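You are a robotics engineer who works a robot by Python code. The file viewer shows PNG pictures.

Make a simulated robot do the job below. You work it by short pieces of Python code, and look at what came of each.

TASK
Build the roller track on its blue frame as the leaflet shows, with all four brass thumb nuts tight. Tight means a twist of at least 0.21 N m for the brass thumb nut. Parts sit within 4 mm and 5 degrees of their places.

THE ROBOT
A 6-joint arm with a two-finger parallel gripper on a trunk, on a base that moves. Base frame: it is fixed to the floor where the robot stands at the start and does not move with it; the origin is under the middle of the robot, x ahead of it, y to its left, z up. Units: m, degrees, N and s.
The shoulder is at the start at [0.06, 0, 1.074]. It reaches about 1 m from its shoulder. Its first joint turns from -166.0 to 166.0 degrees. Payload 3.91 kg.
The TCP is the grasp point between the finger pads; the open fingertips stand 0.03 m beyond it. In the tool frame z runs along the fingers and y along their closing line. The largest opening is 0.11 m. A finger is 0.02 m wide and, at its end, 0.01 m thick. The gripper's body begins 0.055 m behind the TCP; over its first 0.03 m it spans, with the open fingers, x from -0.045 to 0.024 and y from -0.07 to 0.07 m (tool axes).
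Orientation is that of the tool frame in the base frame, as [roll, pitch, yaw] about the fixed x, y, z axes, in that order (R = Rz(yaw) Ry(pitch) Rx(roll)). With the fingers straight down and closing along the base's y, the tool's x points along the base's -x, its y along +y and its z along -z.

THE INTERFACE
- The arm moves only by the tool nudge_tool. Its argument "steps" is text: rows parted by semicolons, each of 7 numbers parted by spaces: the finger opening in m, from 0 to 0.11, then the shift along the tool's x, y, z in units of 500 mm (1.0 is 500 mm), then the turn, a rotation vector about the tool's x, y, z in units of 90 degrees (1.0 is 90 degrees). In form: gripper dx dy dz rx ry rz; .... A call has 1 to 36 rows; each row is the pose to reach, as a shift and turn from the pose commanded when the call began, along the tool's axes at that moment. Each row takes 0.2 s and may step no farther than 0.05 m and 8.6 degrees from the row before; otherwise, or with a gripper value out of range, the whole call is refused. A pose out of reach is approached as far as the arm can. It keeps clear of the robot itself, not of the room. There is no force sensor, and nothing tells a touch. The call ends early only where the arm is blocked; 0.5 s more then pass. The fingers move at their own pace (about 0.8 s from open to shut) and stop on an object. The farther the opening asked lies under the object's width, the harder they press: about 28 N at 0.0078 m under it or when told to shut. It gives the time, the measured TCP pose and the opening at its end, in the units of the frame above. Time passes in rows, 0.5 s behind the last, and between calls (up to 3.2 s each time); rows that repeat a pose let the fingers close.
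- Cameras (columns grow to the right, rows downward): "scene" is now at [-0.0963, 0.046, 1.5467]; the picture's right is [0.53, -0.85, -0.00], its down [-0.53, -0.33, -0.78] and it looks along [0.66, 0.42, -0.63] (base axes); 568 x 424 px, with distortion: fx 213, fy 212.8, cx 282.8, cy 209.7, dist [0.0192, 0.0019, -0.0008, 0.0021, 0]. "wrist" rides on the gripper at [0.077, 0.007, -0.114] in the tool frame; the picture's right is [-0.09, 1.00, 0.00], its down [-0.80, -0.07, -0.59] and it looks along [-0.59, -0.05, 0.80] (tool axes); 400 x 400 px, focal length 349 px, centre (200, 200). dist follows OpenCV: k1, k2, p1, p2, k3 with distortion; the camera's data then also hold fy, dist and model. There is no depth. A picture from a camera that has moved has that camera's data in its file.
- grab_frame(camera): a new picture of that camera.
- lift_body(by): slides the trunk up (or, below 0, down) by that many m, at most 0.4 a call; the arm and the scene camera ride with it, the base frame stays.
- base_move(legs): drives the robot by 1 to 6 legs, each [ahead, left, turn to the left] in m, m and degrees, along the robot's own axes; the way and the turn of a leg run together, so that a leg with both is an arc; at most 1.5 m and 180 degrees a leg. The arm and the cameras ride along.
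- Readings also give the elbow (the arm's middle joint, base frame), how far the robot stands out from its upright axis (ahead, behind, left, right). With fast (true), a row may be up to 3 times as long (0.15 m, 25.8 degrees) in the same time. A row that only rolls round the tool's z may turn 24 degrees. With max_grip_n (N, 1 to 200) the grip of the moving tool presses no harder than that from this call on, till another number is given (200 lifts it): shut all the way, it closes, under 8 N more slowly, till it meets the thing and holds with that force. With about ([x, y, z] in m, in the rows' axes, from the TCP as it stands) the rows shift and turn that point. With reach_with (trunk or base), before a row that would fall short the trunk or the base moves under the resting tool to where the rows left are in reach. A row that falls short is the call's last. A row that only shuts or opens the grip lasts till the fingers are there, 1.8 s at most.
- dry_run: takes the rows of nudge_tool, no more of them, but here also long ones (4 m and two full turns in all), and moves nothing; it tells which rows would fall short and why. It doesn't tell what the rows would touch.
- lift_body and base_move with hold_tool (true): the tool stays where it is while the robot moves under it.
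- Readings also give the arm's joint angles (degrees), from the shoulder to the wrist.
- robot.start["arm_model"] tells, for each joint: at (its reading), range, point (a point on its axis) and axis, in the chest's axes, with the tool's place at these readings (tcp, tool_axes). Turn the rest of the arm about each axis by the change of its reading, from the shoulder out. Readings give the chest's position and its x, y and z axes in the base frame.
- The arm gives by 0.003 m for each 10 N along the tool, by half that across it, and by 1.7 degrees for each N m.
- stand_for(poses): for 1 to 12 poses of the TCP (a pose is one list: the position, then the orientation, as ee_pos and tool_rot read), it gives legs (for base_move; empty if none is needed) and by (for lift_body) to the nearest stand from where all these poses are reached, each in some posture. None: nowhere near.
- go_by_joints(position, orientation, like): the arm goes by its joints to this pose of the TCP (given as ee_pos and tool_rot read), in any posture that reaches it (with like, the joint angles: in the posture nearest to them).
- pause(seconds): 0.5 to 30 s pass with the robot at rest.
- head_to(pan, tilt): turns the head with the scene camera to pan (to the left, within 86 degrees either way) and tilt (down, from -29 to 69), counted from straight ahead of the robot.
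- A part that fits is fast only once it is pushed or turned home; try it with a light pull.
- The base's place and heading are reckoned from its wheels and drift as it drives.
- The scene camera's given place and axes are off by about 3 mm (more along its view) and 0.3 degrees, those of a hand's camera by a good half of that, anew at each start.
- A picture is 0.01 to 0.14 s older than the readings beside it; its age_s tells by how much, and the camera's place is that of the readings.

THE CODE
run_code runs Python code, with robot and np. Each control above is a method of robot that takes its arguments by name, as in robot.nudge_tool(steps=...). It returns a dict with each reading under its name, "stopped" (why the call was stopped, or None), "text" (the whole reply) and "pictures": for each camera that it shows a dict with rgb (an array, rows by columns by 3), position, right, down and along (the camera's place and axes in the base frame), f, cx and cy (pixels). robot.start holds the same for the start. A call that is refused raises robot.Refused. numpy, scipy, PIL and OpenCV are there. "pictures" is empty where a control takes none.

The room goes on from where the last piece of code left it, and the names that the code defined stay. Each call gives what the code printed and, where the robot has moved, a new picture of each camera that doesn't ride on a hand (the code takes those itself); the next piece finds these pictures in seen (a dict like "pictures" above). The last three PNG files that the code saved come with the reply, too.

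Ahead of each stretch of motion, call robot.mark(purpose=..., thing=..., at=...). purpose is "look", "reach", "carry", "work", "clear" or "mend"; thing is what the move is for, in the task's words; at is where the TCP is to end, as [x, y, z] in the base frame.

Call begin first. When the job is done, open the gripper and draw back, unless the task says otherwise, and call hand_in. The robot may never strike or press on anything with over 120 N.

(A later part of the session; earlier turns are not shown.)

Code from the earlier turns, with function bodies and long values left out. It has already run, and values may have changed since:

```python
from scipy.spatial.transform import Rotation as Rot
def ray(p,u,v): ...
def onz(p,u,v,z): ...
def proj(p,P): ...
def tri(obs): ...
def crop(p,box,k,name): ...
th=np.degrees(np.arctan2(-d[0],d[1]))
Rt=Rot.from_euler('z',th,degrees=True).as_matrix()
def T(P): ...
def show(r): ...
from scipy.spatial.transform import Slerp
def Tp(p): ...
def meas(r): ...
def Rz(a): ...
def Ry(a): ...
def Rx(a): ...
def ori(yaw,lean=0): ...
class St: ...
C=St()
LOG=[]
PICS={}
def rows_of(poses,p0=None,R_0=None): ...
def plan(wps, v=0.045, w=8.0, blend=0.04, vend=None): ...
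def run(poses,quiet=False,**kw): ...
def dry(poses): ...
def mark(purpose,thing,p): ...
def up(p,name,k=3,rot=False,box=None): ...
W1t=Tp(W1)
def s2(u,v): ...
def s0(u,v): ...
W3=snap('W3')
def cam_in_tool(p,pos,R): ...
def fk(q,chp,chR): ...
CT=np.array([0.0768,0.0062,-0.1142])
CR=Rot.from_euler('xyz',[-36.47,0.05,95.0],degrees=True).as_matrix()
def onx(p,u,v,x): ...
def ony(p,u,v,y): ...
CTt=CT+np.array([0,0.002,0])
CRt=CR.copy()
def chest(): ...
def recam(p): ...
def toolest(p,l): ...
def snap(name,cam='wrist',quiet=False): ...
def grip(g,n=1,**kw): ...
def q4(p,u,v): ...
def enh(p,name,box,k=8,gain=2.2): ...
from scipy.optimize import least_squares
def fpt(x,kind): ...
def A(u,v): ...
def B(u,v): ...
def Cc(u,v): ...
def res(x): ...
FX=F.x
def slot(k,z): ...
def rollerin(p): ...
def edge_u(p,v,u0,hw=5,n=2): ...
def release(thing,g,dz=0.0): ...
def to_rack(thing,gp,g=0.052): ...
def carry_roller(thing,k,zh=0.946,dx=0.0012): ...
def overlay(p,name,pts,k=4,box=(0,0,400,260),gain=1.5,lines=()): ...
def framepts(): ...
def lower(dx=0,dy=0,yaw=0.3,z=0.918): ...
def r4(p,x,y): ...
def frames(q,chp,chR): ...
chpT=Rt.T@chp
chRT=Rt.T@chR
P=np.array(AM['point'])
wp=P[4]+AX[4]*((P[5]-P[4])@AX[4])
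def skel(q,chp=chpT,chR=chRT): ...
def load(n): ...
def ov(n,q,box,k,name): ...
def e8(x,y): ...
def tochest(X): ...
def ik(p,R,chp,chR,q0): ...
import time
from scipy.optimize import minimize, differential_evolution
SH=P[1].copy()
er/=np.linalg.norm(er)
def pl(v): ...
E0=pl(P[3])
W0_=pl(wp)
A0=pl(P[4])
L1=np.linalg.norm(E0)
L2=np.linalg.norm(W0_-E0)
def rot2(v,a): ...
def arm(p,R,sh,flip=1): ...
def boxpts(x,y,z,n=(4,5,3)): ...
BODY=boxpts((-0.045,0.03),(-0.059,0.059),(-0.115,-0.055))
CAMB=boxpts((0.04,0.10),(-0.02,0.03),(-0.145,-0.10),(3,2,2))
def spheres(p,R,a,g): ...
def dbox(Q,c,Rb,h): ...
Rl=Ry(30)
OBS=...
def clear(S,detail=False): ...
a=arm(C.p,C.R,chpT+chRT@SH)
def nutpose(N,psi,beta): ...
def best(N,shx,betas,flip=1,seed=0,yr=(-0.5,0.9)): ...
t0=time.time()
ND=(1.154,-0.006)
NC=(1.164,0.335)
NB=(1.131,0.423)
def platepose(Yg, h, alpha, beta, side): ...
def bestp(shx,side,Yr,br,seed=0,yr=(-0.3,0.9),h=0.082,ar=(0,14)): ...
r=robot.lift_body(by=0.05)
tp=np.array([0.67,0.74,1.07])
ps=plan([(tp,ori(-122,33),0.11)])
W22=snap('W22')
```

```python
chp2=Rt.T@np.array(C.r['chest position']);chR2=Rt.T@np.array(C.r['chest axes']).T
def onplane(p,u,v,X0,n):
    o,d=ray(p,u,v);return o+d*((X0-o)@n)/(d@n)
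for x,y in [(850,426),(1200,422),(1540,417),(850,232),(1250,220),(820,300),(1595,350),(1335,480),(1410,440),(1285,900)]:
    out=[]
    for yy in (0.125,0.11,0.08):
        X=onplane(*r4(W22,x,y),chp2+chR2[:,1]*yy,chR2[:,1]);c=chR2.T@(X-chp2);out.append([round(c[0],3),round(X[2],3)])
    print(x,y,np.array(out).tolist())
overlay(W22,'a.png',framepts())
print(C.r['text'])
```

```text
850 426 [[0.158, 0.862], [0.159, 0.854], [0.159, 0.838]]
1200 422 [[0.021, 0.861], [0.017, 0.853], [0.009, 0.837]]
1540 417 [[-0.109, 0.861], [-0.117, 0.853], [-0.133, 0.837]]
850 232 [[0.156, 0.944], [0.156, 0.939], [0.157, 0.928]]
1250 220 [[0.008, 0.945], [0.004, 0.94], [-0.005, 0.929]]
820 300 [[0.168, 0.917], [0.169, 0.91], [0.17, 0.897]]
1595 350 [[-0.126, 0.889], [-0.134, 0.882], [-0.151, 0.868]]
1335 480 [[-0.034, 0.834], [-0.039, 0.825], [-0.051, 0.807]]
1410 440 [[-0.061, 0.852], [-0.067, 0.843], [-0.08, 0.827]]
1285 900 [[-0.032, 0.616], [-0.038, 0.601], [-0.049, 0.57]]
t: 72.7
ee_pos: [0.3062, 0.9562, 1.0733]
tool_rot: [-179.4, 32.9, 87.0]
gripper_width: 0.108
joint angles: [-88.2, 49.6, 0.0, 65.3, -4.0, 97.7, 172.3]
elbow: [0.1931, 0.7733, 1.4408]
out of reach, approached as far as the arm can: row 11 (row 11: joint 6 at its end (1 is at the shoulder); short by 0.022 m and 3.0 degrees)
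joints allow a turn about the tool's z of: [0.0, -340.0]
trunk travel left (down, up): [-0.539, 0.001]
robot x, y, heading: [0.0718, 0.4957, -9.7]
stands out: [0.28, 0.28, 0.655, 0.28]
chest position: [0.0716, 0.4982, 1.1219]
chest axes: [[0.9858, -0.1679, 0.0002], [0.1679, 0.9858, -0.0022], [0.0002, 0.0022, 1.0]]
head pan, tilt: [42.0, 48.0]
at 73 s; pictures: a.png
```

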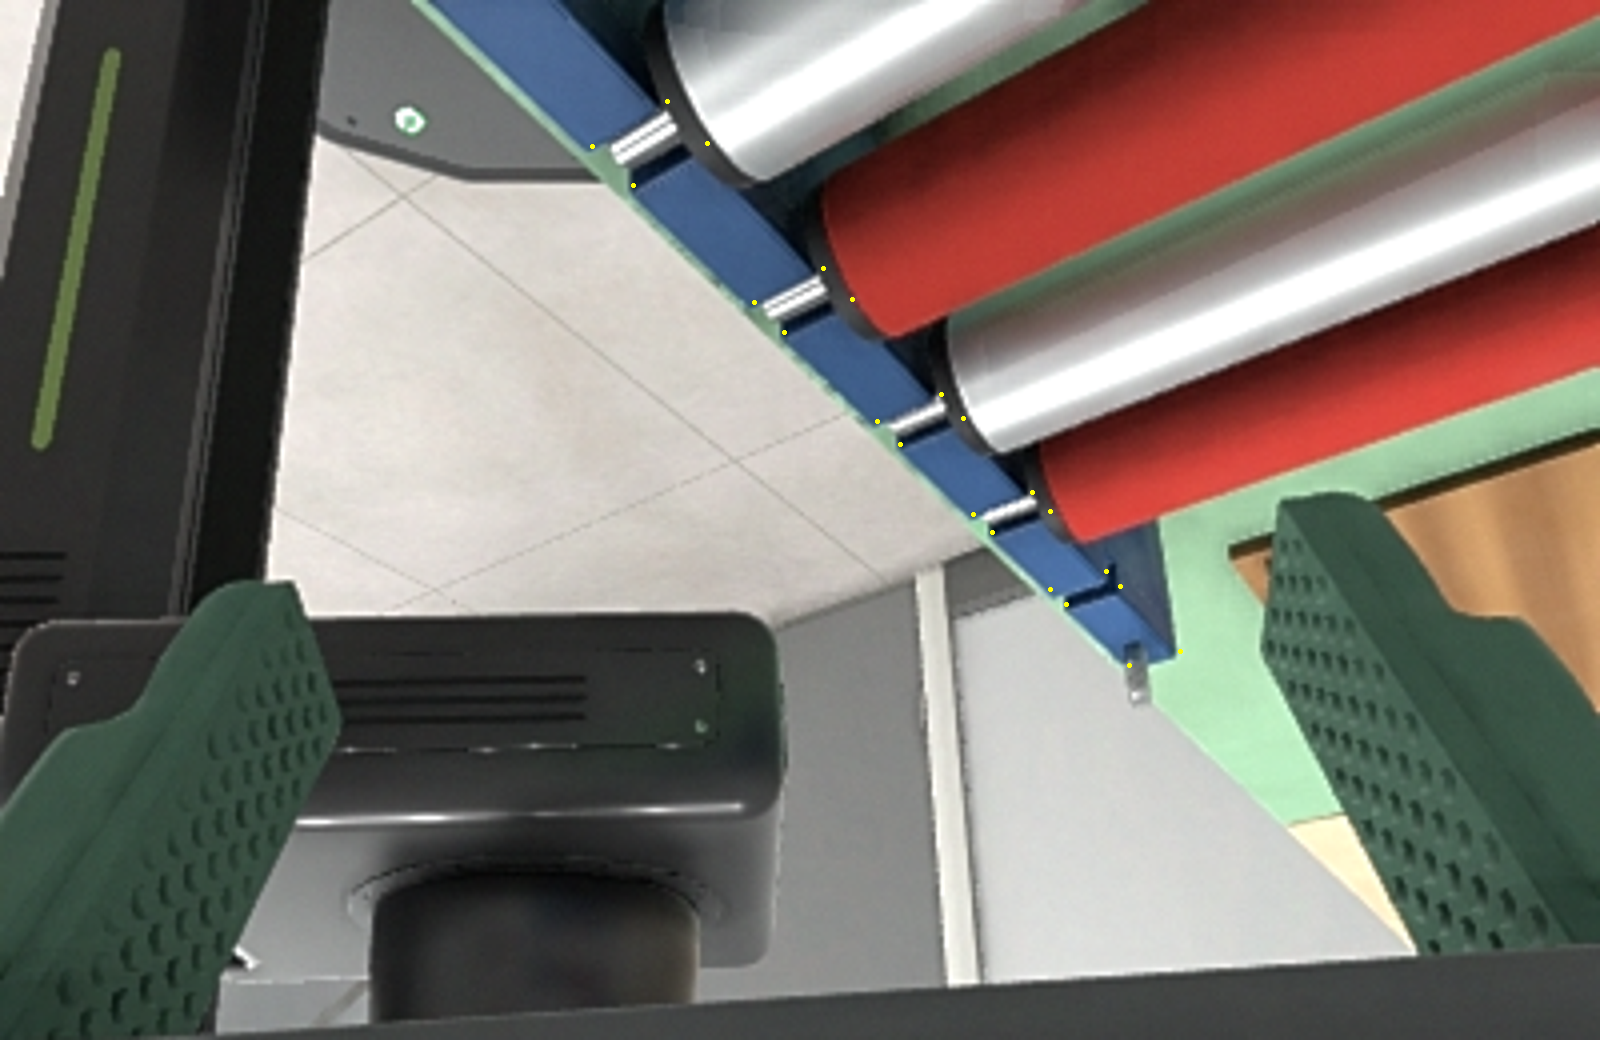

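```python
def best2(N,shx,psir,br,flip=1,seed=0,yr=(-0.5,0.9),g=0.044):
    def f(x):
        p,R=nutpose(N,x[0],x[1]);a=arm(p,R,np.array([shx,x[2],1.122]),flip)
        return -min(clear(spheres(p,R,a,g)),0.785-a['D'],(160-a['j4'])*0.002,(112-a['j5'])*0.002,(a['j5']-12)*0.002)+abs(x[1])*2e-5
    o=differential_evolution(f,[psir,br,yr],seed=seed,maxiter=30,popsize=12,polish=False)
    p,R=nutpose(N,*o.x[:2]);a=arm(p,R,np.array([shx,o.x[2],1.122]),flip)
    print(N,shx,flip,'clear %.3f'%-o.fun,o.x.round(3),'D %.3f j4 %.0f j5 %.0f'%(a['D'],a['j4'],a['j5']),{k:round(float(v),3) for k,v in clear(spheres(p,R,a,g),True).items() if v<0.03})
for br in((5,20),(20,35),(35,55)):
    best2(ND,0.535,(-180,180),br)
for br in((5,25),(25,50)): best2(ND,0.535,(-180,180),br,-1)
for br in((-.1,.1),(5,20),(20,45)): best2(NC,0.535,(-180,180),br)
for yy in(0.1,0.2,0.3,0.4): bestp(0.535,-1,(0.16,0.161),(-0.1,0.1),yr=(yy,yy+.001))
print(onz(W3,378/4,180/4,0.845),onz(W3,428/4,250/4,0.858),onz(W3,432/4,232/4,0.845),tri([q4(W3,378,180),q4(W1t,303,297)]),tri([q4(W3,432,250),q4(W1t,345,312)]))
```

```text
(1.154, -0.006) 0.535 1 clear 0.005 [91.314 16.502 -0.02 ] D 0.635 j4 20 j5 55 {'leaf': 0.005, 'cc': 0.02, 'wall': 0.005}
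(1.154, -0.006) 0.535 1 clear 0.004 [88.821 20.032 -0.033] D 0.635 j4 25 j5 55 {'leaf': 0.005, 'cc': 0.018, 'wall': 0.005}
(1.154, -0.006) 0.535 1 clear 0.022 [40.943 45.152 -0.168] D 0.558 j4 91 j5 24 {'leaf': 0.023, 'cc': 0.023, 'g2': 0.023, 'table': 0.024}
(1.154, -0.006) 0.535 -1 clear 0.015 [51.644 24.969  0.101] D 0.561 j4 139 j5 38 {'leaf': 0.016, 'cc': 0.017, 'wall': 0.016}
(1.154, -0.006) 0.535 -1 clear 0.018 [48.303 31.161 -0.141] D 0.500 j4 100 j5 22 {'leaf': 0.019, 'cc': 0.019, 'g2': 0.029, 'wall': 0.023}
(1.164, 0.335) 0.535 1 clear 0.006 [-6.875  0.093  0.441] D 0.636 j4 0 j5 52 {'leaf': 0.006, 'wall': 0.006}
(1.164, 0.335) 0.535 1 clear 0.018 [-9.501 10.68   0.705] D 0.692 j4 4 j5 51 {'leaf': 0.018, 'wall': 0.018}
(1.164, 0.335) 0.535 1 clear 0.023 [-50.598  43.88    0.217] D 0.548 j4 71 j5 46 {'leaf': 0.024, 'bars': 0.024, 'wall': 0.024, 'table': 0.028}
0.535 -1 clear 0.009 [ 0.16   8.568 -0.093  0.101  1.121] D 0.595 j4 2 j5 43 {'leaf': 0.009, 'wall': 0.009}
0.535 -1 clear 0.013 [ 0.16  10.017 -0.081  0.2    1.121] D 0.587 j4 1 j5 40 {'leaf': 0.013, 'wall': 0.013}
0.535 -1 clear 0.016 [ 0.161 11.241  0.046  0.3    1.107] D 0.598 j4 2 j5 42 {'leaf': 0.016, 'wall': 0.016}
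0.535 -1 clear 0.016 [ 0.16  11.24  -0.051  0.401  1.107] D 0.631 j4 4 j5 47 {'leaf': 0.016, 'wall': 0.016}
[ 0.6471 -0.0241  0.845 ] [ 0.6604 -0.0126  0.858 ] [ 0.6595 -0.0143  0.845 ] (array([ 0.6463, -0.0226,  0.856 ]), [0.0021235094860919002, 0.0021235094860918235]) (array([ 0.658 , -0.0089,  0.8729]), [0.0016645869650825978, 0.0016645869650827227])
at 73 s; pictures: none, as the robot has not moved
```

```python
def basepose(r):
    b=r['robot x, y, heading'];return Rt.T@np.array([b[0],b[1],0]),b[2]-th
def drive(X,Y,hd):
    b,h=basepose(C.r);turn=hd-h;hh=np.radians(turn)/2
    leg=Rz(-h-turn/2)@(np.array([X,Y,0])-b)*(hh/np.sin(hh) if abs(hh)>1e-6 else 1)
    print('leg',leg,turn)
    r=robot.base_move(legs=[[float(leg[0]),float(leg[1]),float(turn)]]);show(r);C.r=r
    print('base',basepose(r));return r
def resync(r):
    mp,mR=meas(r);chp_=Rt.T@np.array(r['chest position']);chR_=Rt.T@np.array(r['chest axes']).T
    fp,fR=fk(r['joint angles'],chp_,chR_);C.p=(mp+fp)/2;C.R=Rot.from_matrix(np.array([mR,fR])).mean().as_matrix();C.r=r
    LOG.append((C.p.copy(),C.R.copy(),mp,mR,r['joint angles'],r['gripper_width']));print('resync',mp,fp)
def toolest(p,l):
    chp_=Rt.T@np.array(C.r['chest position']);chR_=Rt.T@np.array(C.r['chest axes']).T
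    fp,fR=fk(l[4],chp_,chR_)
    M=np.array([p['right'],p['down'],p['along']]).T;cR=Rot.from_matrix(M@CR.T).as_matrix()
    R=Rot.from_matrix(np.array([l[3],fR,cR])).mean().as_matrix();cp=p['position']-R@CT
    p['raw']=dict(meas=(l[2],l[3]),fk=(fp,fR),cam=(cp,cR))
    return (l[2]+fp+cp)/3,R
def dry(poses):
    t=robot.dry_run(steps=rows_of(poses[-36:] if len(poses)<=36 else poses[::-1][::int(np.ceil(len(poses)/36))][::-1]))['text'];print(t)
    assert 'every row is in reach' in t
S=snap('S22','scene')
print('floor',[onz(S,u,v,0)[:2].round(2) for u,v in [(497,305),(550,420),(420,305),(300,285)]])
mark('reach','yellow stop plate',[0.616,0.662,1.073])
r=drive(0.458,0.19,0.0)
r=robot.head_to(pan=28,tilt=50);resync(r)
S=snap('S23','scene');up(S,'a.png',3)
```

```text
floor [array([ 0.92, -0.9 ]), array([ 0.35, -0.84]), array([ 0.85, -0.37]), array([0.89, 0.47])]
leg [ 0.2432 -0.1638  0.    ] 35.27177110834053
{'stopped': None, 't': 75.1, 'ee_pos': [0.2537, 0.8799, 1.0722], 'tool_rot': [-179.2, 32.9, 123.0], 'gripper_width': 0.108, 'joint angles': [-88.2, 49.5, 0.0, 65.3, -3.9, 97.6, 172.2], 'robot x, y, heading': [0.3332, 0.3708, 26.5], 'chest position': [0.3307, 0.3726, 1.1222]}
base (array([0.4606, 0.1907, 0.    ]), np.float64(0.9282288916594688))
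resync [0.6087 0.6843 1.0721] [0.6075 0.6841 1.0731]
at 76 s; pictures: scene, a.png
```

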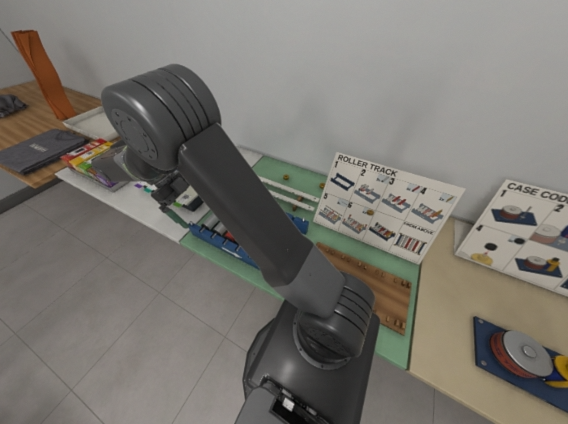

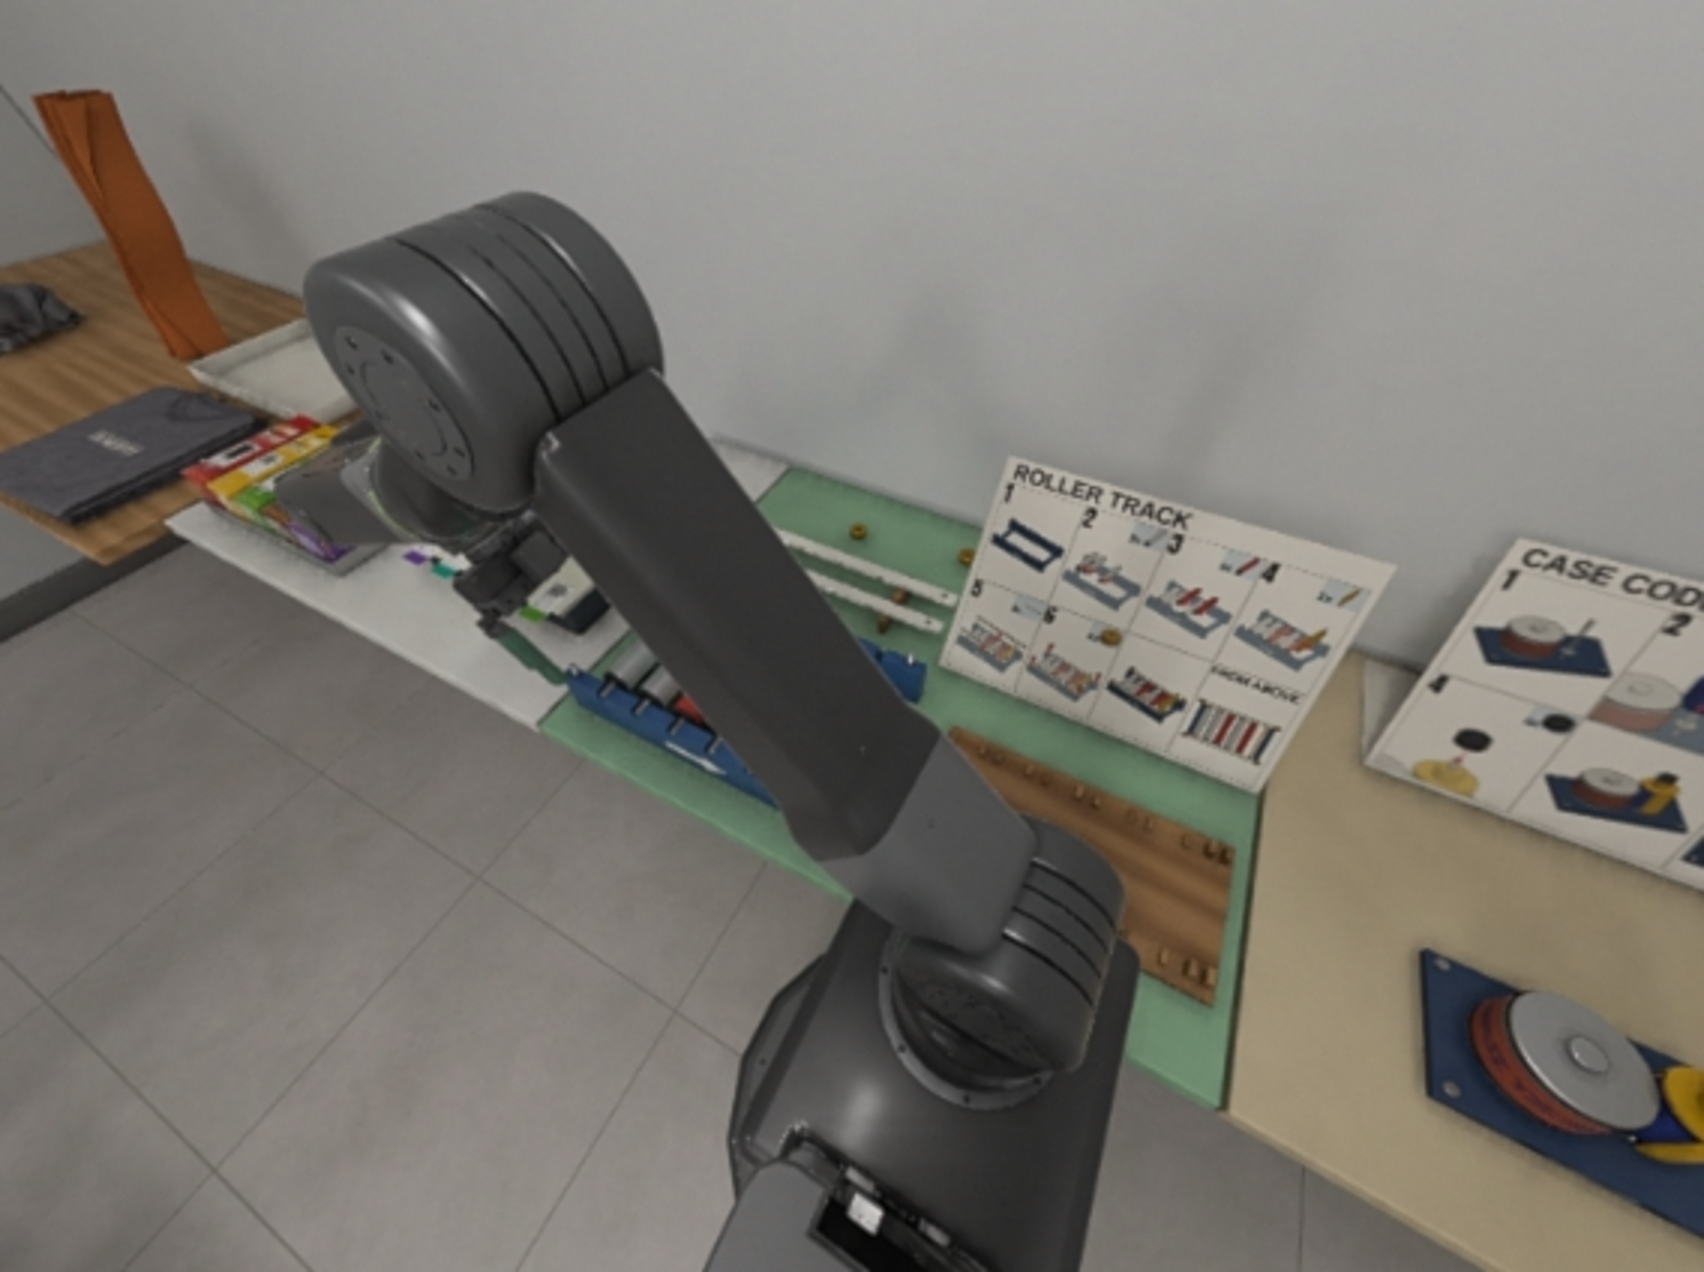

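```python
W23=snap('W23')
print(proj(PICS['S23'],[[1.0576,0.3795,1.1005],[1.0604,-0.0428,1.0995],[1.17,-0.1543,1.0992],[0.9079,-0.0447,0.8413]])*3)
tp=np.array([0.76,0.60,1.19])
ps=plan([(tp,ori(-90,0),0.08)]);dry(ps)
mark('reach','yellow stop plate',[1.161,0.16,0.918])
run(ps)
W24=snap('W24');overlay(W24,'a.png',framepts())
```

```text
W23 tool-cmd mm [ 0.3059  0.0337 -0.2695] deg [-0.02  0.02 -0.04] | parts [array([ 0.6,  0.1, -0.5]), array([-0.6, -0.1,  0.5]), array([ 0.9,  0.1, -0.8])]
[[1009.362   455.8523]
 [1398.1838  567.0468]
 [1520.2784  538.7679]
 [1259.4329  795.5524]]
every row is in reach
t 77.9 stop None cmd [0.76 0.6  1.19] err mm [-0.1105  0.857  -0.5   ] deg [ 0.   -0.1   0.13] w 0.0802 J [-66.7, 24.4, 0.0, 80.1, 0.1, 75.3, 157.1] chz 1.1215
W24 tool-cmd mm [ 0.466  -0.0079 -0.4536] deg [ 0.08 -0.05  0.14] | parts [array([-0.1,  0.9, -0.5]), array([-0.5, -1.1, -0. ]), array([ 2. ,  0.2, -0.8])]
at 78 s; pictures: scene, a.png
```

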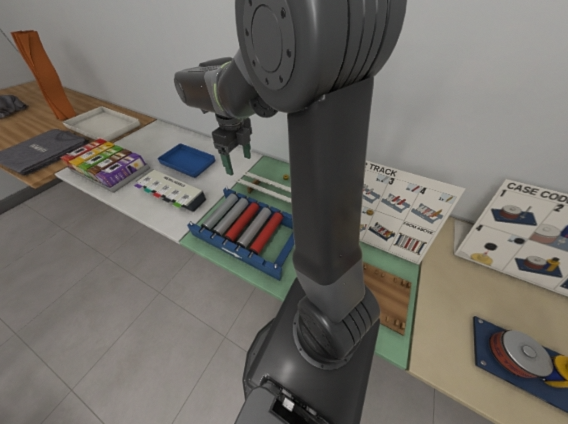

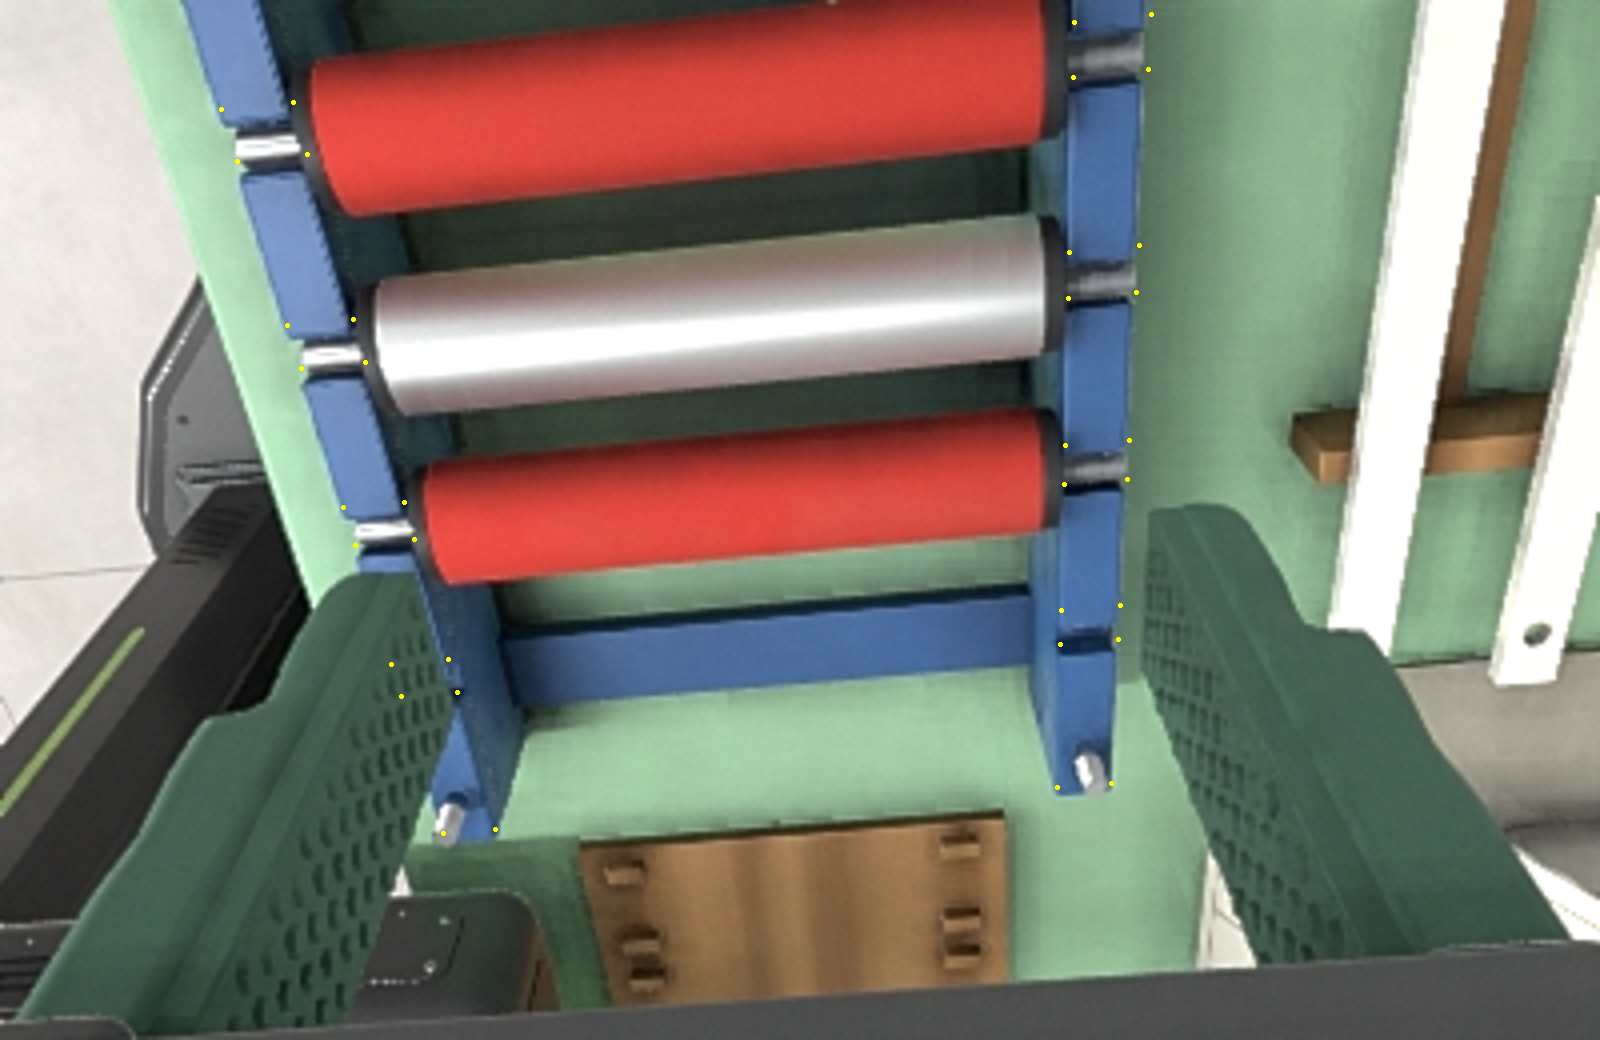

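```python
from scipy.ndimage import map_coordinates, gaussian_filter
G=dict(zt=0.9067,a=0.1003,b=0.1193,pitch=0.0558,sw=0.0125,L=0.2038,dep=0.0091,y6=-0.1405,sw6=0.0105,zb=0.837,cm0=0.158,cm1=0.1835,cmz=0.850,off=0.0)
def fgeom(G):
    cuts=[(G['off']+(3.5-k)*G['pitch'],G['sw']) for k in range(1,6)]+[(G['y6'],G['sw6'])]
    ys=[G['L']]
    for c,w_ in cuts: ys+=[c+w_/2,c-w_/2]
    ys.append(-G['L']);segs=[];boxes=[];zt=G['zt'];zb=G['zb']
    for sg in(-1,1):
        xi,xo=sg*G['a'],sg*G['b']
        for i in range(0,len(ys),2):
            y1,y0=ys[i],ys[i+1]
            segs+=[((xi,y0,zt),(xi,y1,zt)),((xo,y0,zt),(xo,y1,zt)),((xi,y0,zt),(xo,y0,zt)),((xi,y1,zt),(xo,y1,zt))]
            boxes.append(((min(xi,xo),y0,zb),(max(xi,xo),y1,zt)))
        boxes.append(((min(xi,xo),-G['L'],zb),(max(xi,xo),G['L'],zt-G['dep'])))
        for x in(xi,xo):
            segs.append(((x,-G['L'],zb),(x,G['L'],zb)))
            for y in(-G['L'],G['L']): segs.append(((x,y,zb),(x,y,zt)))
        segs+=[((-G['a'],sg*y,G['cmz']),(G['a'],sg*y,G['cmz'])) for y in(G['cm0'],G['cm1'])]
        boxes.append(((-G['a'],min(sg*G['cm0'],sg*G['cm1']),zb),(G['a'],max(sg*G['cm0'],sg*G['cm1']),G['cmz'])))
    return np.array(segs),np.array(boxes)
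def hitbox(o,Q,lo,hi,eps=0.0015):
    d=Q-o;L=np.linalg.norm(d,axis=1);d=d/L[:,None];d[np.abs(d)<1e-9]=1e-9
    t1=(np.array(lo)-o)/d;t2=(np.array(hi)-o)/d;tn=np.minimum(t1,t2).max(1);tf=np.maximum(t1,t2).min(1)
    return (tn<tf)&(tf>0)&(tn<L-eps)
def hitcyl(o,Q,c,r,hl):   # axis along x
    d=Q-o;oo=(o-c)[1:];dd=d[:,1:];A_=(dd**2).sum(1);B_=dd@oo;disc=B_**2-A_*(oo@oo-r*r);ok=disc>0
    sq=np.sqrt(np.maximum(disc,0));t0_=np.clip((-B_-sq)/A_,0,1);t1_=np.clip((-B_+sq)/A_,0,1)
    x0=o[0]+t0_*d[:,0]-c[0];x1=o[0]+t1_*d[:,0]-c[0]
    return ok&(t1_>t0_)&(np.minimum(x0,x1)<hl)&(np.maximum(x0,x1)>-hl)
def handmask(p,Qw):
    tp,tR=p['tool'];Q=(Qw-tp)@tR;o=CTt;w_=p['w']/2;m=np.zeros(len(Q),bool)
    for sg in(1,-1):
        for t_,z1 in((0.012,0.027),(0.017,0.002)):
            ys=sorted([sg*(w_-0.003),sg*(w_+t_)]);m|=hitbox(o,Q,(-0.013,ys[0],-0.07),(0.013,ys[1],z1))
    h=p.get('held')
    if h=='roller': m|=hitcyl(o,Q,np.array([0,0,0.016]),0.0215,0.12)
    elif h is not None:
        for b_ in h: m|=hitbox(o,Q,*b_)
    uv=proj(p,Qw);m|=(uv[:,1]>252-uv[:,0]*0.06)|(uv[:,0]<3)|(uv[:,0]>397)|(uv[:,1]<3)|(((Qw-p['position'])@p['along'])<0.02)
    return m
def findedge(p,uv,nrm,hw=3.0):
    if 'f32' not in p: p['f32']=np.stack([gaussian_filter(p['rgb'][...,c].astype(float),0.5) for c in range(3)],-1)
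    ts=np.arange(-hw,hw+.01,0.25);tg=np.c_[-nrm[:,1],nrm[:,0]];prof=0
    for k in(-1,0,1):
        X=uv[:,None,:]+nrm[:,None,:]*ts[None,:,None]+tg[:,None,:]*k-0.5
        prof=prof+np.stack([map_coordinates(p['f32'][...,c],[X[...,1],X[...,0]],order=1,mode='nearest') for c in range(3)],-1)/3
    g=np.linalg.norm(prof[:,4:]-prof[:,:-4],axis=2);tm=ts[2:-2];i=(g*np.exp(-(tm/hw/1.5)**2)).argmax(1)
    W=np.where(np.abs(tm[None]-tm[i][:,None])<=0.76,g**3,0);off=(W*tm).sum(1)/(W.sum(1)+1e-9)
    return off,g.max(1),(i>0)&(i<len(tm)-1)
def toW(F3,X): return X@Rz(F3[2]).T+np.array([F3[0],F3[1],0])
def samples(p,F3,G,hw=3.0,thr=7):
    segs,boxes=fgeom(G);I=[];Tt=[]
    for i,sg in enumerate(segs):
        L=np.linalg.norm(sg[1]-sg[0]);n=max(2,int(L/0.009))
        for t in np.linspace(0.004/L,1-0.004/L,n): I.append(i);Tt.append(t)
    I=np.array(I);Tt=np.array(Tt);X=segs[I,0]+(segs[I,1]-segs[I,0])*Tt[:,None]
    o=Rz(-F3[2])@(p['position']-[F3[0],F3[1],0]);m=np.zeros(len(X),bool)
    for b_ in boxes: m|=hitbox(o,X,b_[0]+2e-4,b_[1]-2e-4)
    for k in p.get('rollers',()): m|=hitcyl(o,X,np.array([0,(3.5-k)*G['pitch'],G['zt']-0.0045]),0.0205,0.099)
    for b_ in p.get('extra',()): m|=hitbox(o,X,*b_)
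    Xw=toW(F3,X);m|=handmask(p,Xw);I,Tt,Xw=I[~m],Tt[~m],Xw[~m]
    if len(I)==0: return I,Tt,np.zeros((0,2)),np.zeros((0,2))
    uv=proj(p,Xw);d=proj(p,Xw+(segs[I,1]-segs[I,0])@Rz(F3[2]).T*1e-3)-uv;d/=np.linalg.norm(d,axis=1)[:,None];nrm=np.c_[-d[:,1],d[:,0]]
    off,gm,ok=findedge(p,uv,nrm,hw);ok&=gm>thr
    return I[ok],Tt[ok],(uv+nrm*off[:,None])[ok],nrm[ok]
def fproj(pos,M,Xw):
    c=(Xw-pos)@M;return c[:,:2]/c[:,2:]*348.8+200
for n,ro,h in(('W5',[],'roller'),('W6',[],'roller'),('W7',[],'roller'),('W10',[1],'roller'),('W13',[1,2],'roller'),('W22',[1,2,3,4,5],None),('W23',[1,2,3,4,5],None),('W24',[1,2,3,4,5],None)):
    PICS[n]['rollers']=ro;PICS[n]['held']=h;PICS[n]['stand']=1 if n in('W23','W24') else 0;PICS[n]['tool0']=PICS[n]['tool']
FS=[np.array(FX[:3]),np.array([FX[0]-0.0005,FX[1]-0.0035,FX[2]])]
CT0=CT.copy();CR0=CR.copy();GK=list(G)
# finger corners seen by the camera (opening, side, pixel): inner tip corner on the camera's side
FING=[(0.0851,1,1172/4,508/4),(0.0851,-1,392/4,573/4),(0.1099,1,1288/4,500/4),(0.1099,-1,287/4,583/4),(0.052,1,767/3,391/3),(0.052,-1,402/3,421/3)]
def bundle(names,hw=3.0,geo=True,cal=True):
    global CTt,CRt,FS,G
    ps=[PICS[n] for n in names];SM=[samples(p,FS[p['stand']],G,hw) for p in ps];ns=len(FS);G0=dict(G);FS0=[f.copy() for f in FS]
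    cal0=np.r_[(CTt-CT0)*1000,Rot.from_matrix(CRt@CR0.T).as_rotvec(degrees=True)]
    def unpack(x):
        c=x[:6] if cal else cal0;ct=CT0+c[:3]/1000;cr=Rot.from_rotvec(c[3:6],degrees=True).as_matrix()@CR0
        g={k:G0[k]+(x[8+i]/1000 if geo else 0) for i,k in enumerate(GK)};j=8+len(GK)
        fs=[FS0[i]+x[j+3*i:j+3*i+3]*[.001,.001,1] for i in range(ns)];j+=3*ns
        tl=[(p['tool0'][0]+x[j+6*i:j+6*i+3]/1000,Rot.from_rotvec(x[j+6*i+3:j+6*i+6],degrees=True).as_matrix()@p['tool0'][1]) for i,p in enumerate(ps)]
        return ct,cr,g,fs,tl,j
    def res(x):
        ct,cr,g,fs,tl,j=unpack(x);segs,_=fgeom(g);out=[]
        for p,(I,Tt,uv,nr),(tp,tR) in zip(ps,SM,tl):
            X=toW(fs[p['stand']],segs[I,0]+(segs[I,1]-segs[I,0])*Tt[:,None]);e=((fproj(tp+tR@ct,tR@cr,X)-uv)*nr).sum(1)
            out.append(np.sign(e)*np.sqrt(np.log1p((e/0.5)**2))*0.8)
        out.append((x[j:].reshape(-1,6)/[.5,.5,.5,.06,.06,.06]).ravel());out.append(x[:6]/[1.8,1.8,1.8,.2,.2,.2]);out.append(x[8:j]/10)
        Xf=np.array([[0.010+x[6]/1000,sg*w_/2,0.024+x[7]/1000] for w_,sg,u,v in FING]);out.append(((fproj(ct,cr,Xf)-np.array(FING)[:,2:])/0.7).ravel());out.append(x[6:8]/[0.7,4])
        return np.concatenate(out)
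    x0=np.zeros(8+len(GK)+3*ns+6*len(ps));x0[:6]=cal0
    o=least_squares(res,x0,max_nfev=25);CTt,CRt,G,FS,tl,j=unpack(o.x)
    for p,t in zip(ps,tl): p['tool']=t
    for p in PICS.values():
        if 'tool' in p: recam(p)
    cov=np.sqrt(np.diag(np.linalg.inv(o.jac.T@o.jac)))
    print('n',[len(x[0]) for x in SM],'cost %.0f'%o.cost,'cal',o.x[:8].round(2),'sd',cov[:8].round(2));return o,j
t0=time.time()
NM=['W5','W6','W7','W10','W13','W22','W23','W24']
for hw in(3.5,3,2.5,2): o,j=bundle(NM,hw)
print({k:round(float(v),4) for k,v in G.items()},FS);print(o.x[j:].reshape(-1,6).round(2),time.time()-t0)
def ovf(n,name,k=4,box=(0,0,400,260),gain=1.5):
    p=PICS[n];F3=FS[p['stand']];I,Tt,uv,nr=samples(p,F3,G,2);segs,_=fgeom(G);overlay(p,name,toW(F3,segs[I,0]+(segs[I,1]-segs[I,0])*Tt[:,None]),k,box,gain)
ovf('W24','a.png');ovf('W5','b.png');ovf('W23','c.png')
```

```text
n [187, 38, 14, 57, 6, 57, 94, 133] cost 98 cal [ 0.45  2.06  0.01 -0.01  0.13  0.05  0.44  0.66] sd [0.5  0.26 1.13 0.06 0.07 0.11 0.46 1.19]
n [195, 40, 14, 58, 16, 58, 94, 142] cost 94 cal [ 0.54  2.04  0.26 -0.02  0.12  0.05  0.51  0.92] sd [0.5  0.26 1.12 0.06 0.07 0.11 0.46 1.18]
n [194, 37, 14, 57, 16, 57, 93, 139] cost 84 cal [ 0.52  2.04  0.26 -0.02  0.11  0.05  0.47  0.9 ] sd [0.5  0.26 1.12 0.06 0.07 0.11 0.46 1.18]
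n [194, 36, 14, 57, 16, 58, 81, 141] cost 66 cal [ 0.5   2.01  0.26 -0.04  0.12  0.06  0.48  0.92] sd [0.5  0.26 1.12 0.06 0.07 0.1  0.46 1.17]
{'zt': 0.9055, 'a': 0.1004, 'b': 0.1197, 'pitch': 0.0561, 'sw': 0.0124, 'L': 0.2045, 'dep': 0.0091, 'y6': -0.1425, 'sw6': 0.0095, 'zb': 0.837, 'cm0': 0.1557, 'cm1': 0.1852, 'cmz': 0.8471, 'off': -0.0001} [array([0.7323, 0.5851, 0.3237]), array([0.7316, 0.5837, 0.5121])]
[[-0.28 -0.23 -0.05 -0.01 -0.01 -0.01]
 [-0.09 -0.19 -0.2  -0.01  0.01  0.01]
 [ 0.23 -0.05  0.17 -0.01 -0.01  0.01]
 [ 0.13  0.49  0.08  0.04 -0.   -0.01]
 [-0.18 -0.09 -0.11 -0.    0.01 -0.  ]
 [ 0.2   0.07 -0.13  0.01 -0.01  0.01]
 [ 0.31 -0.17  0.21 -0.01 -0.01  0.01]
 [-0.31  0.17  0.02  0.01  0.03 -0.01]] 11.465908288955688
at 78 s; pictures: a.png, b.png, c.png
```

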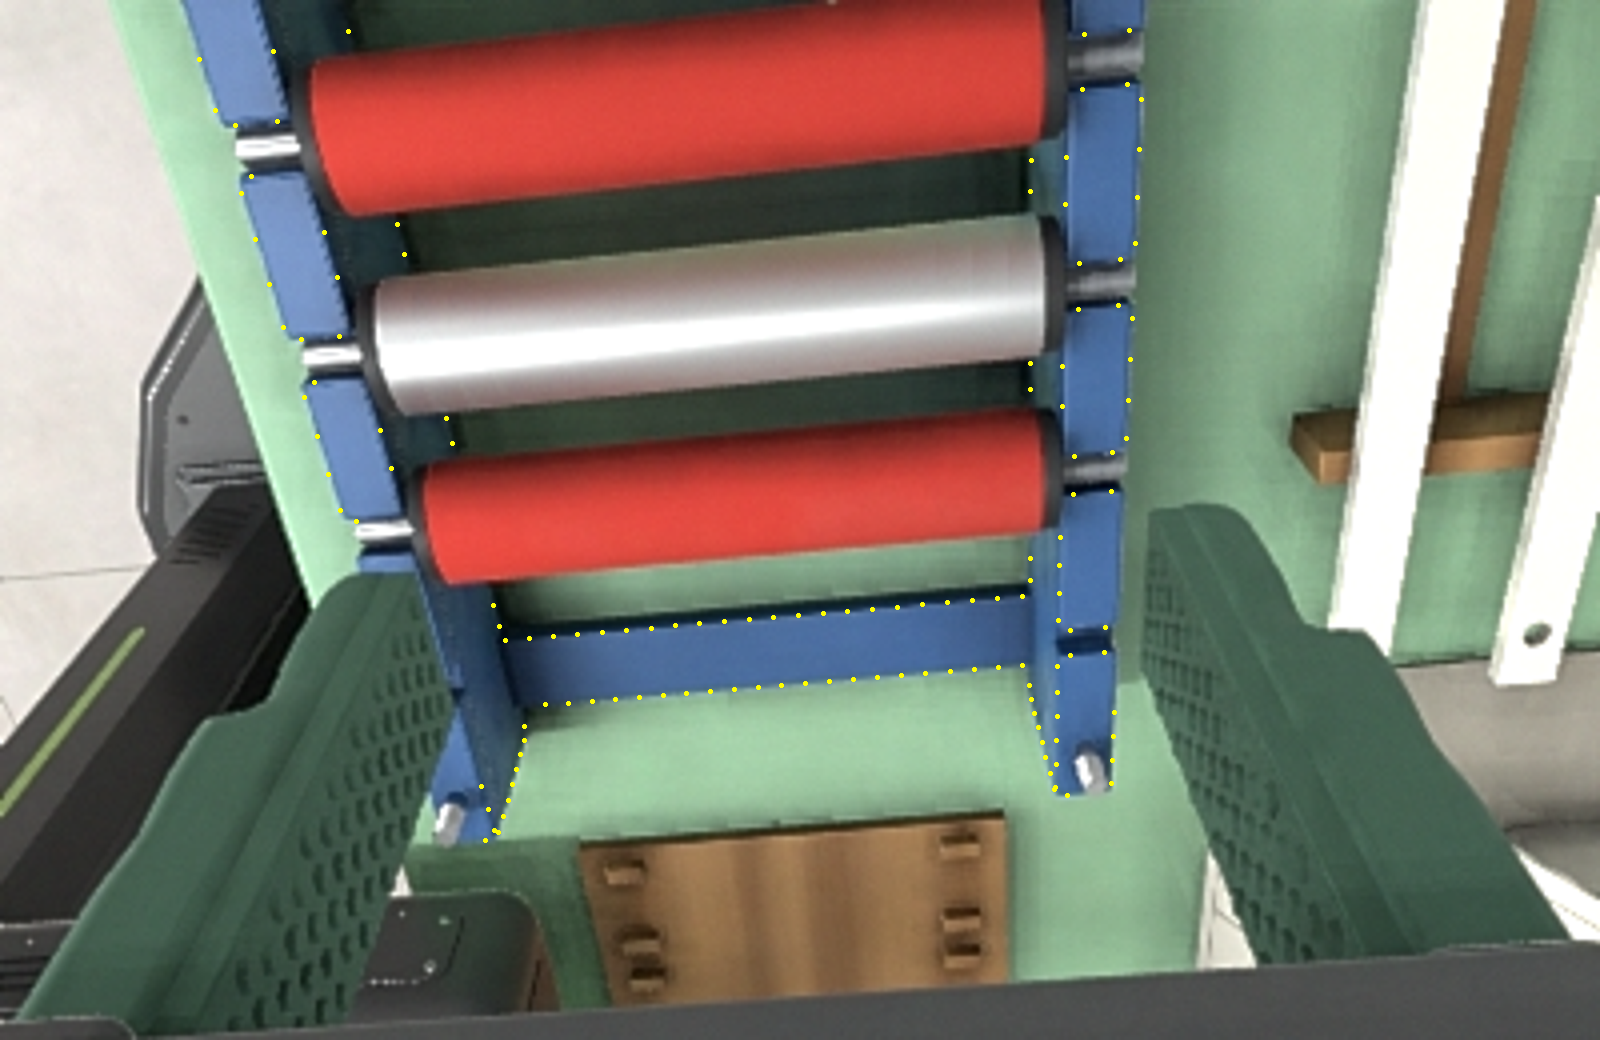

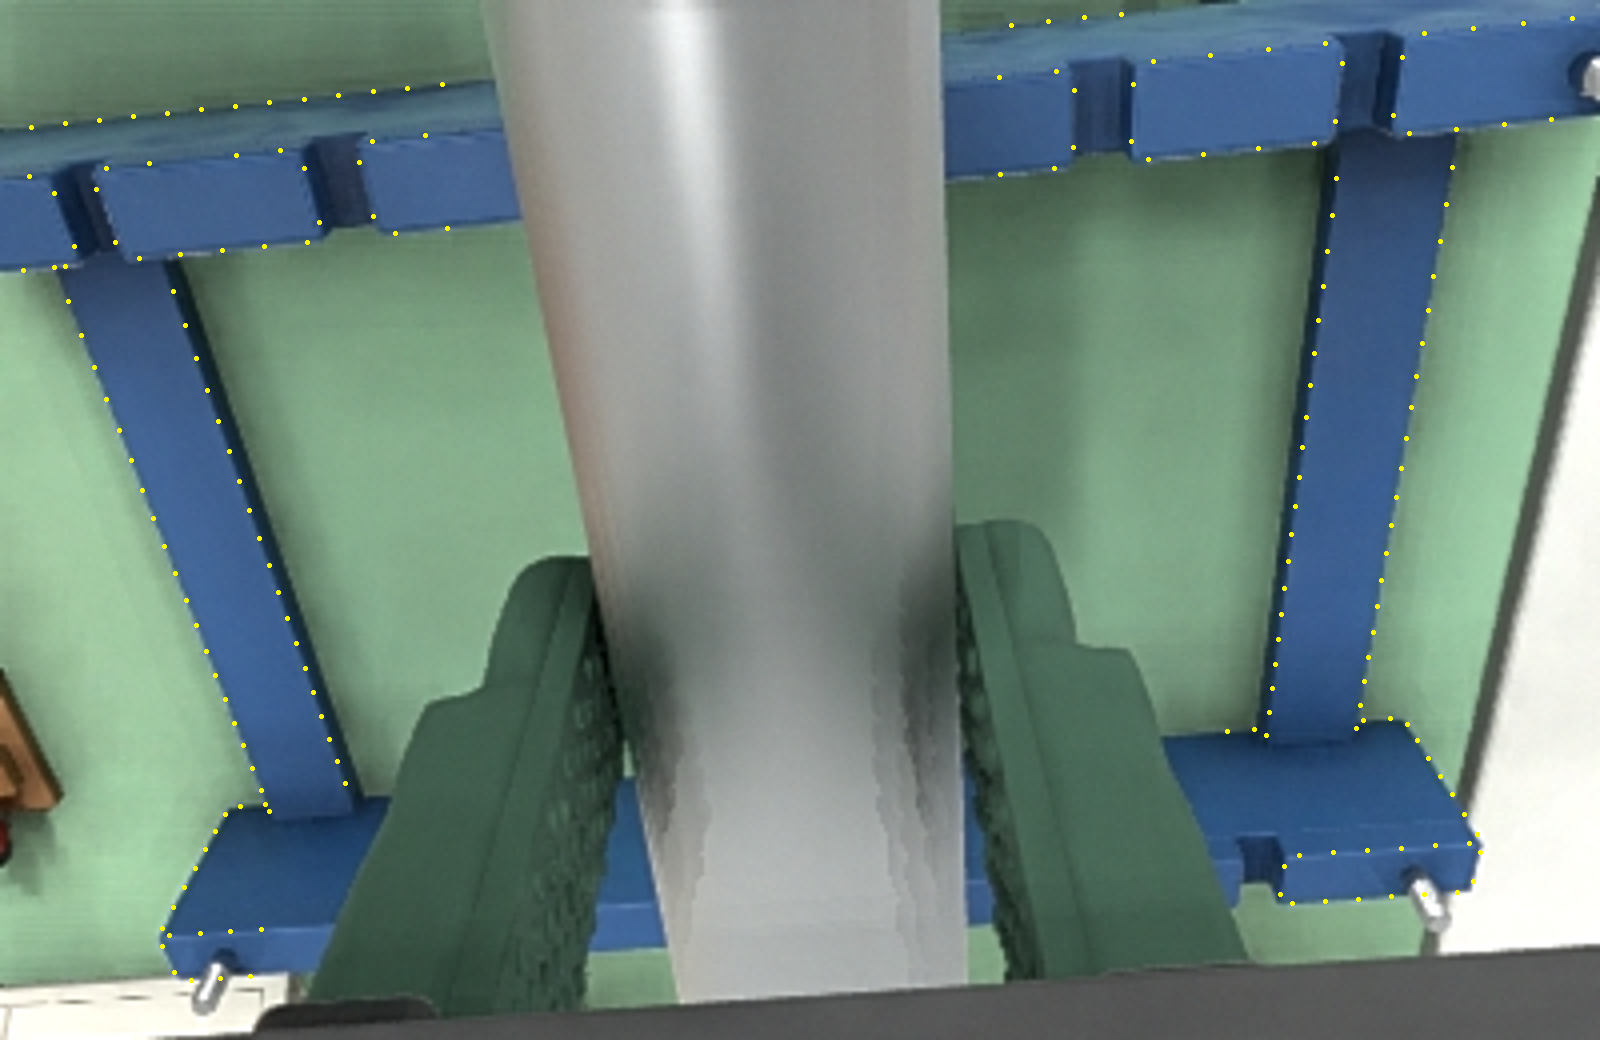

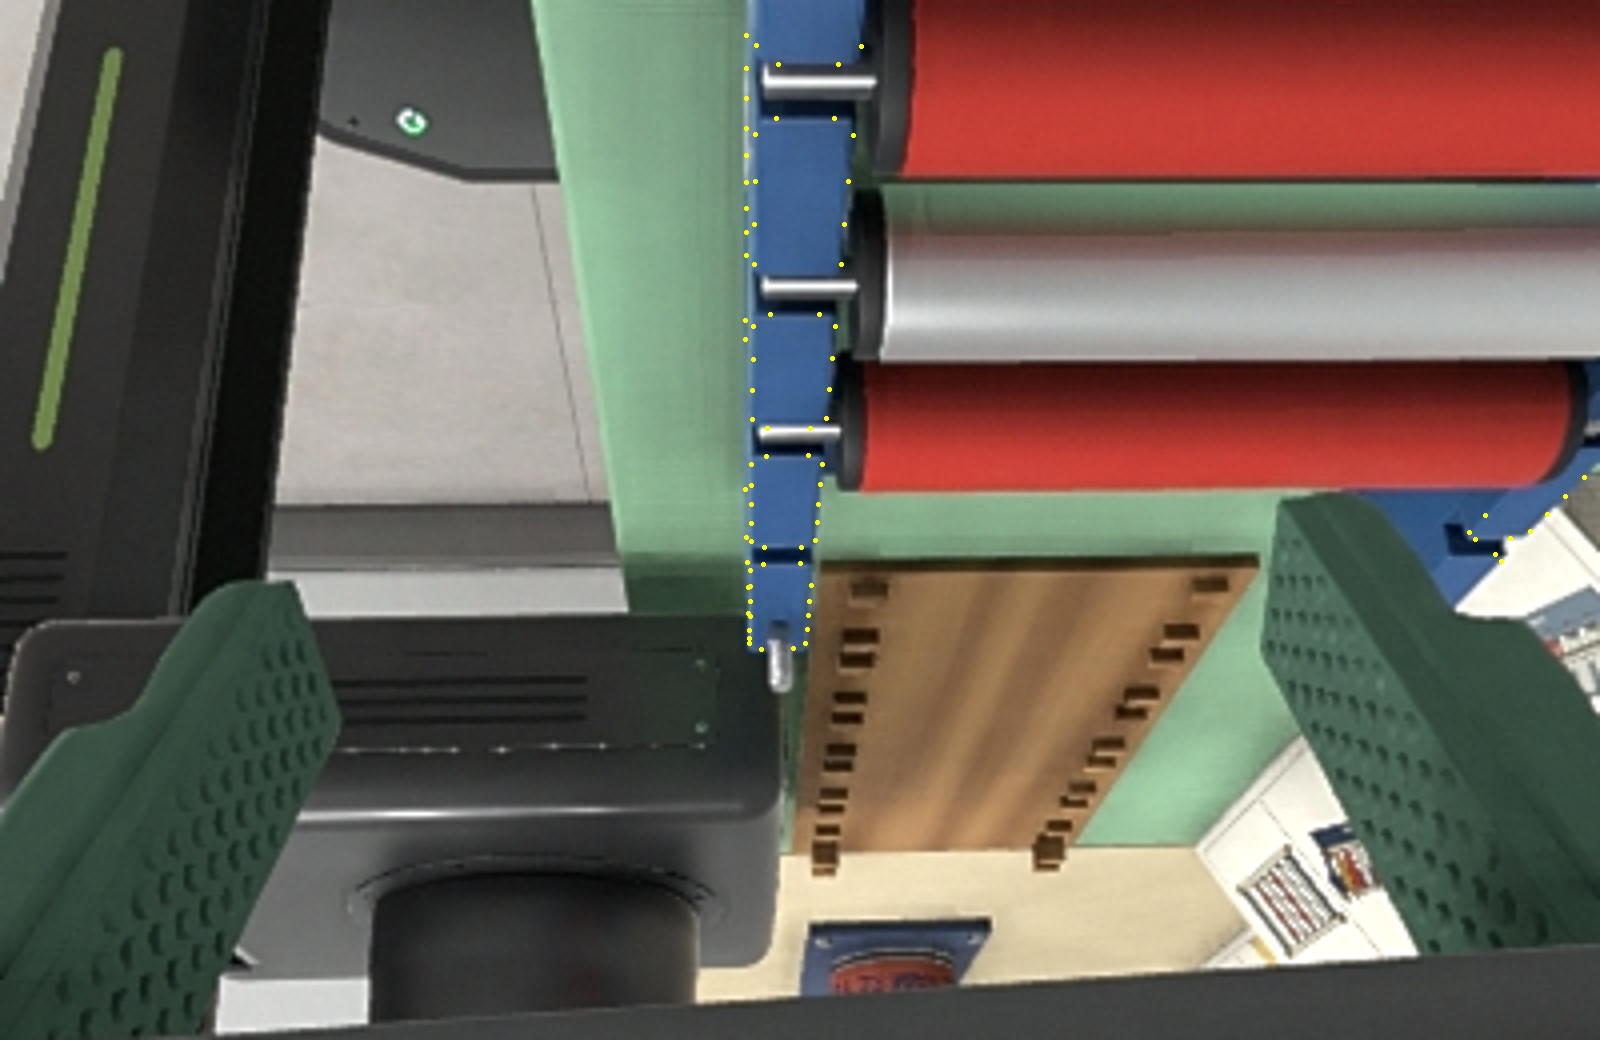

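```python
al=9.5
Rp=Ry(-al)@ori(-90+0.5)
tp=np.array([1.1755,0.215,0.837])+Ry(-al)@np.array([0,0,0.325]);print(tp)
ps=plan([([0.98,0.37,1.19],Slerp([0,1],Rot.from_matrix(np.array([C.R,Rp])))(0.6).as_matrix(),0.068),(tp,Rp,0.06)],blend=0.1);dry(ps)
SHT=Rt.T@np.array(C.r['chest position'])+Rt.T@np.array(C.r['chest axes']).T@SH;print(SHT)
def pathclear(ps,flip=1):
    out=[]
    for p,R,g in ps:
        a=arm(p,R,SHT,flip);d=clear(spheres(p,R,a,g),True);k=min(d,key=d.get);out.append((k,round(float(d[k])*1000)))
    print(out)
pathclear(ps)
run(ps)
W25=snap('W25');up(W25,'a.png',4,False,(0,0,400,260))
```

```text
[1.1219 0.215  1.1575]
every row is in reach
[0.5189 0.1913 1.1217]
[('frame', 236), ('frame', 235), ('leaf', 226), ('leaf', 187), ('leaf', 149), ('leaf', 114), ('leaf', 86), ('leaf', 69), ('leaf', 60), ('leaf', 63), ('leaf', 40), ('leaf', 32), ('leaf', 36)]
t 81.9 stop None cmd [1.1219 0.215  1.1575] err mm [ 0.2516  0.677  -1.2428] deg [0.08 0.1  0.04] w 0.0605 J [-8.3, 38.1, 0.0, 65.6, -1.4, 66.9, 98.8] chz 1.1216
W25 tool-cmd mm [ 0.2476  0.6215 -1.2363] deg [0.13 0.1  0.02] | parts [array([ 0.3,  0.7, -1.2]), array([-0.7,  0. , -1.4]), array([ 1.1,  1.2, -1.1])]
at 82 s; pictures: scene, a.png
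```

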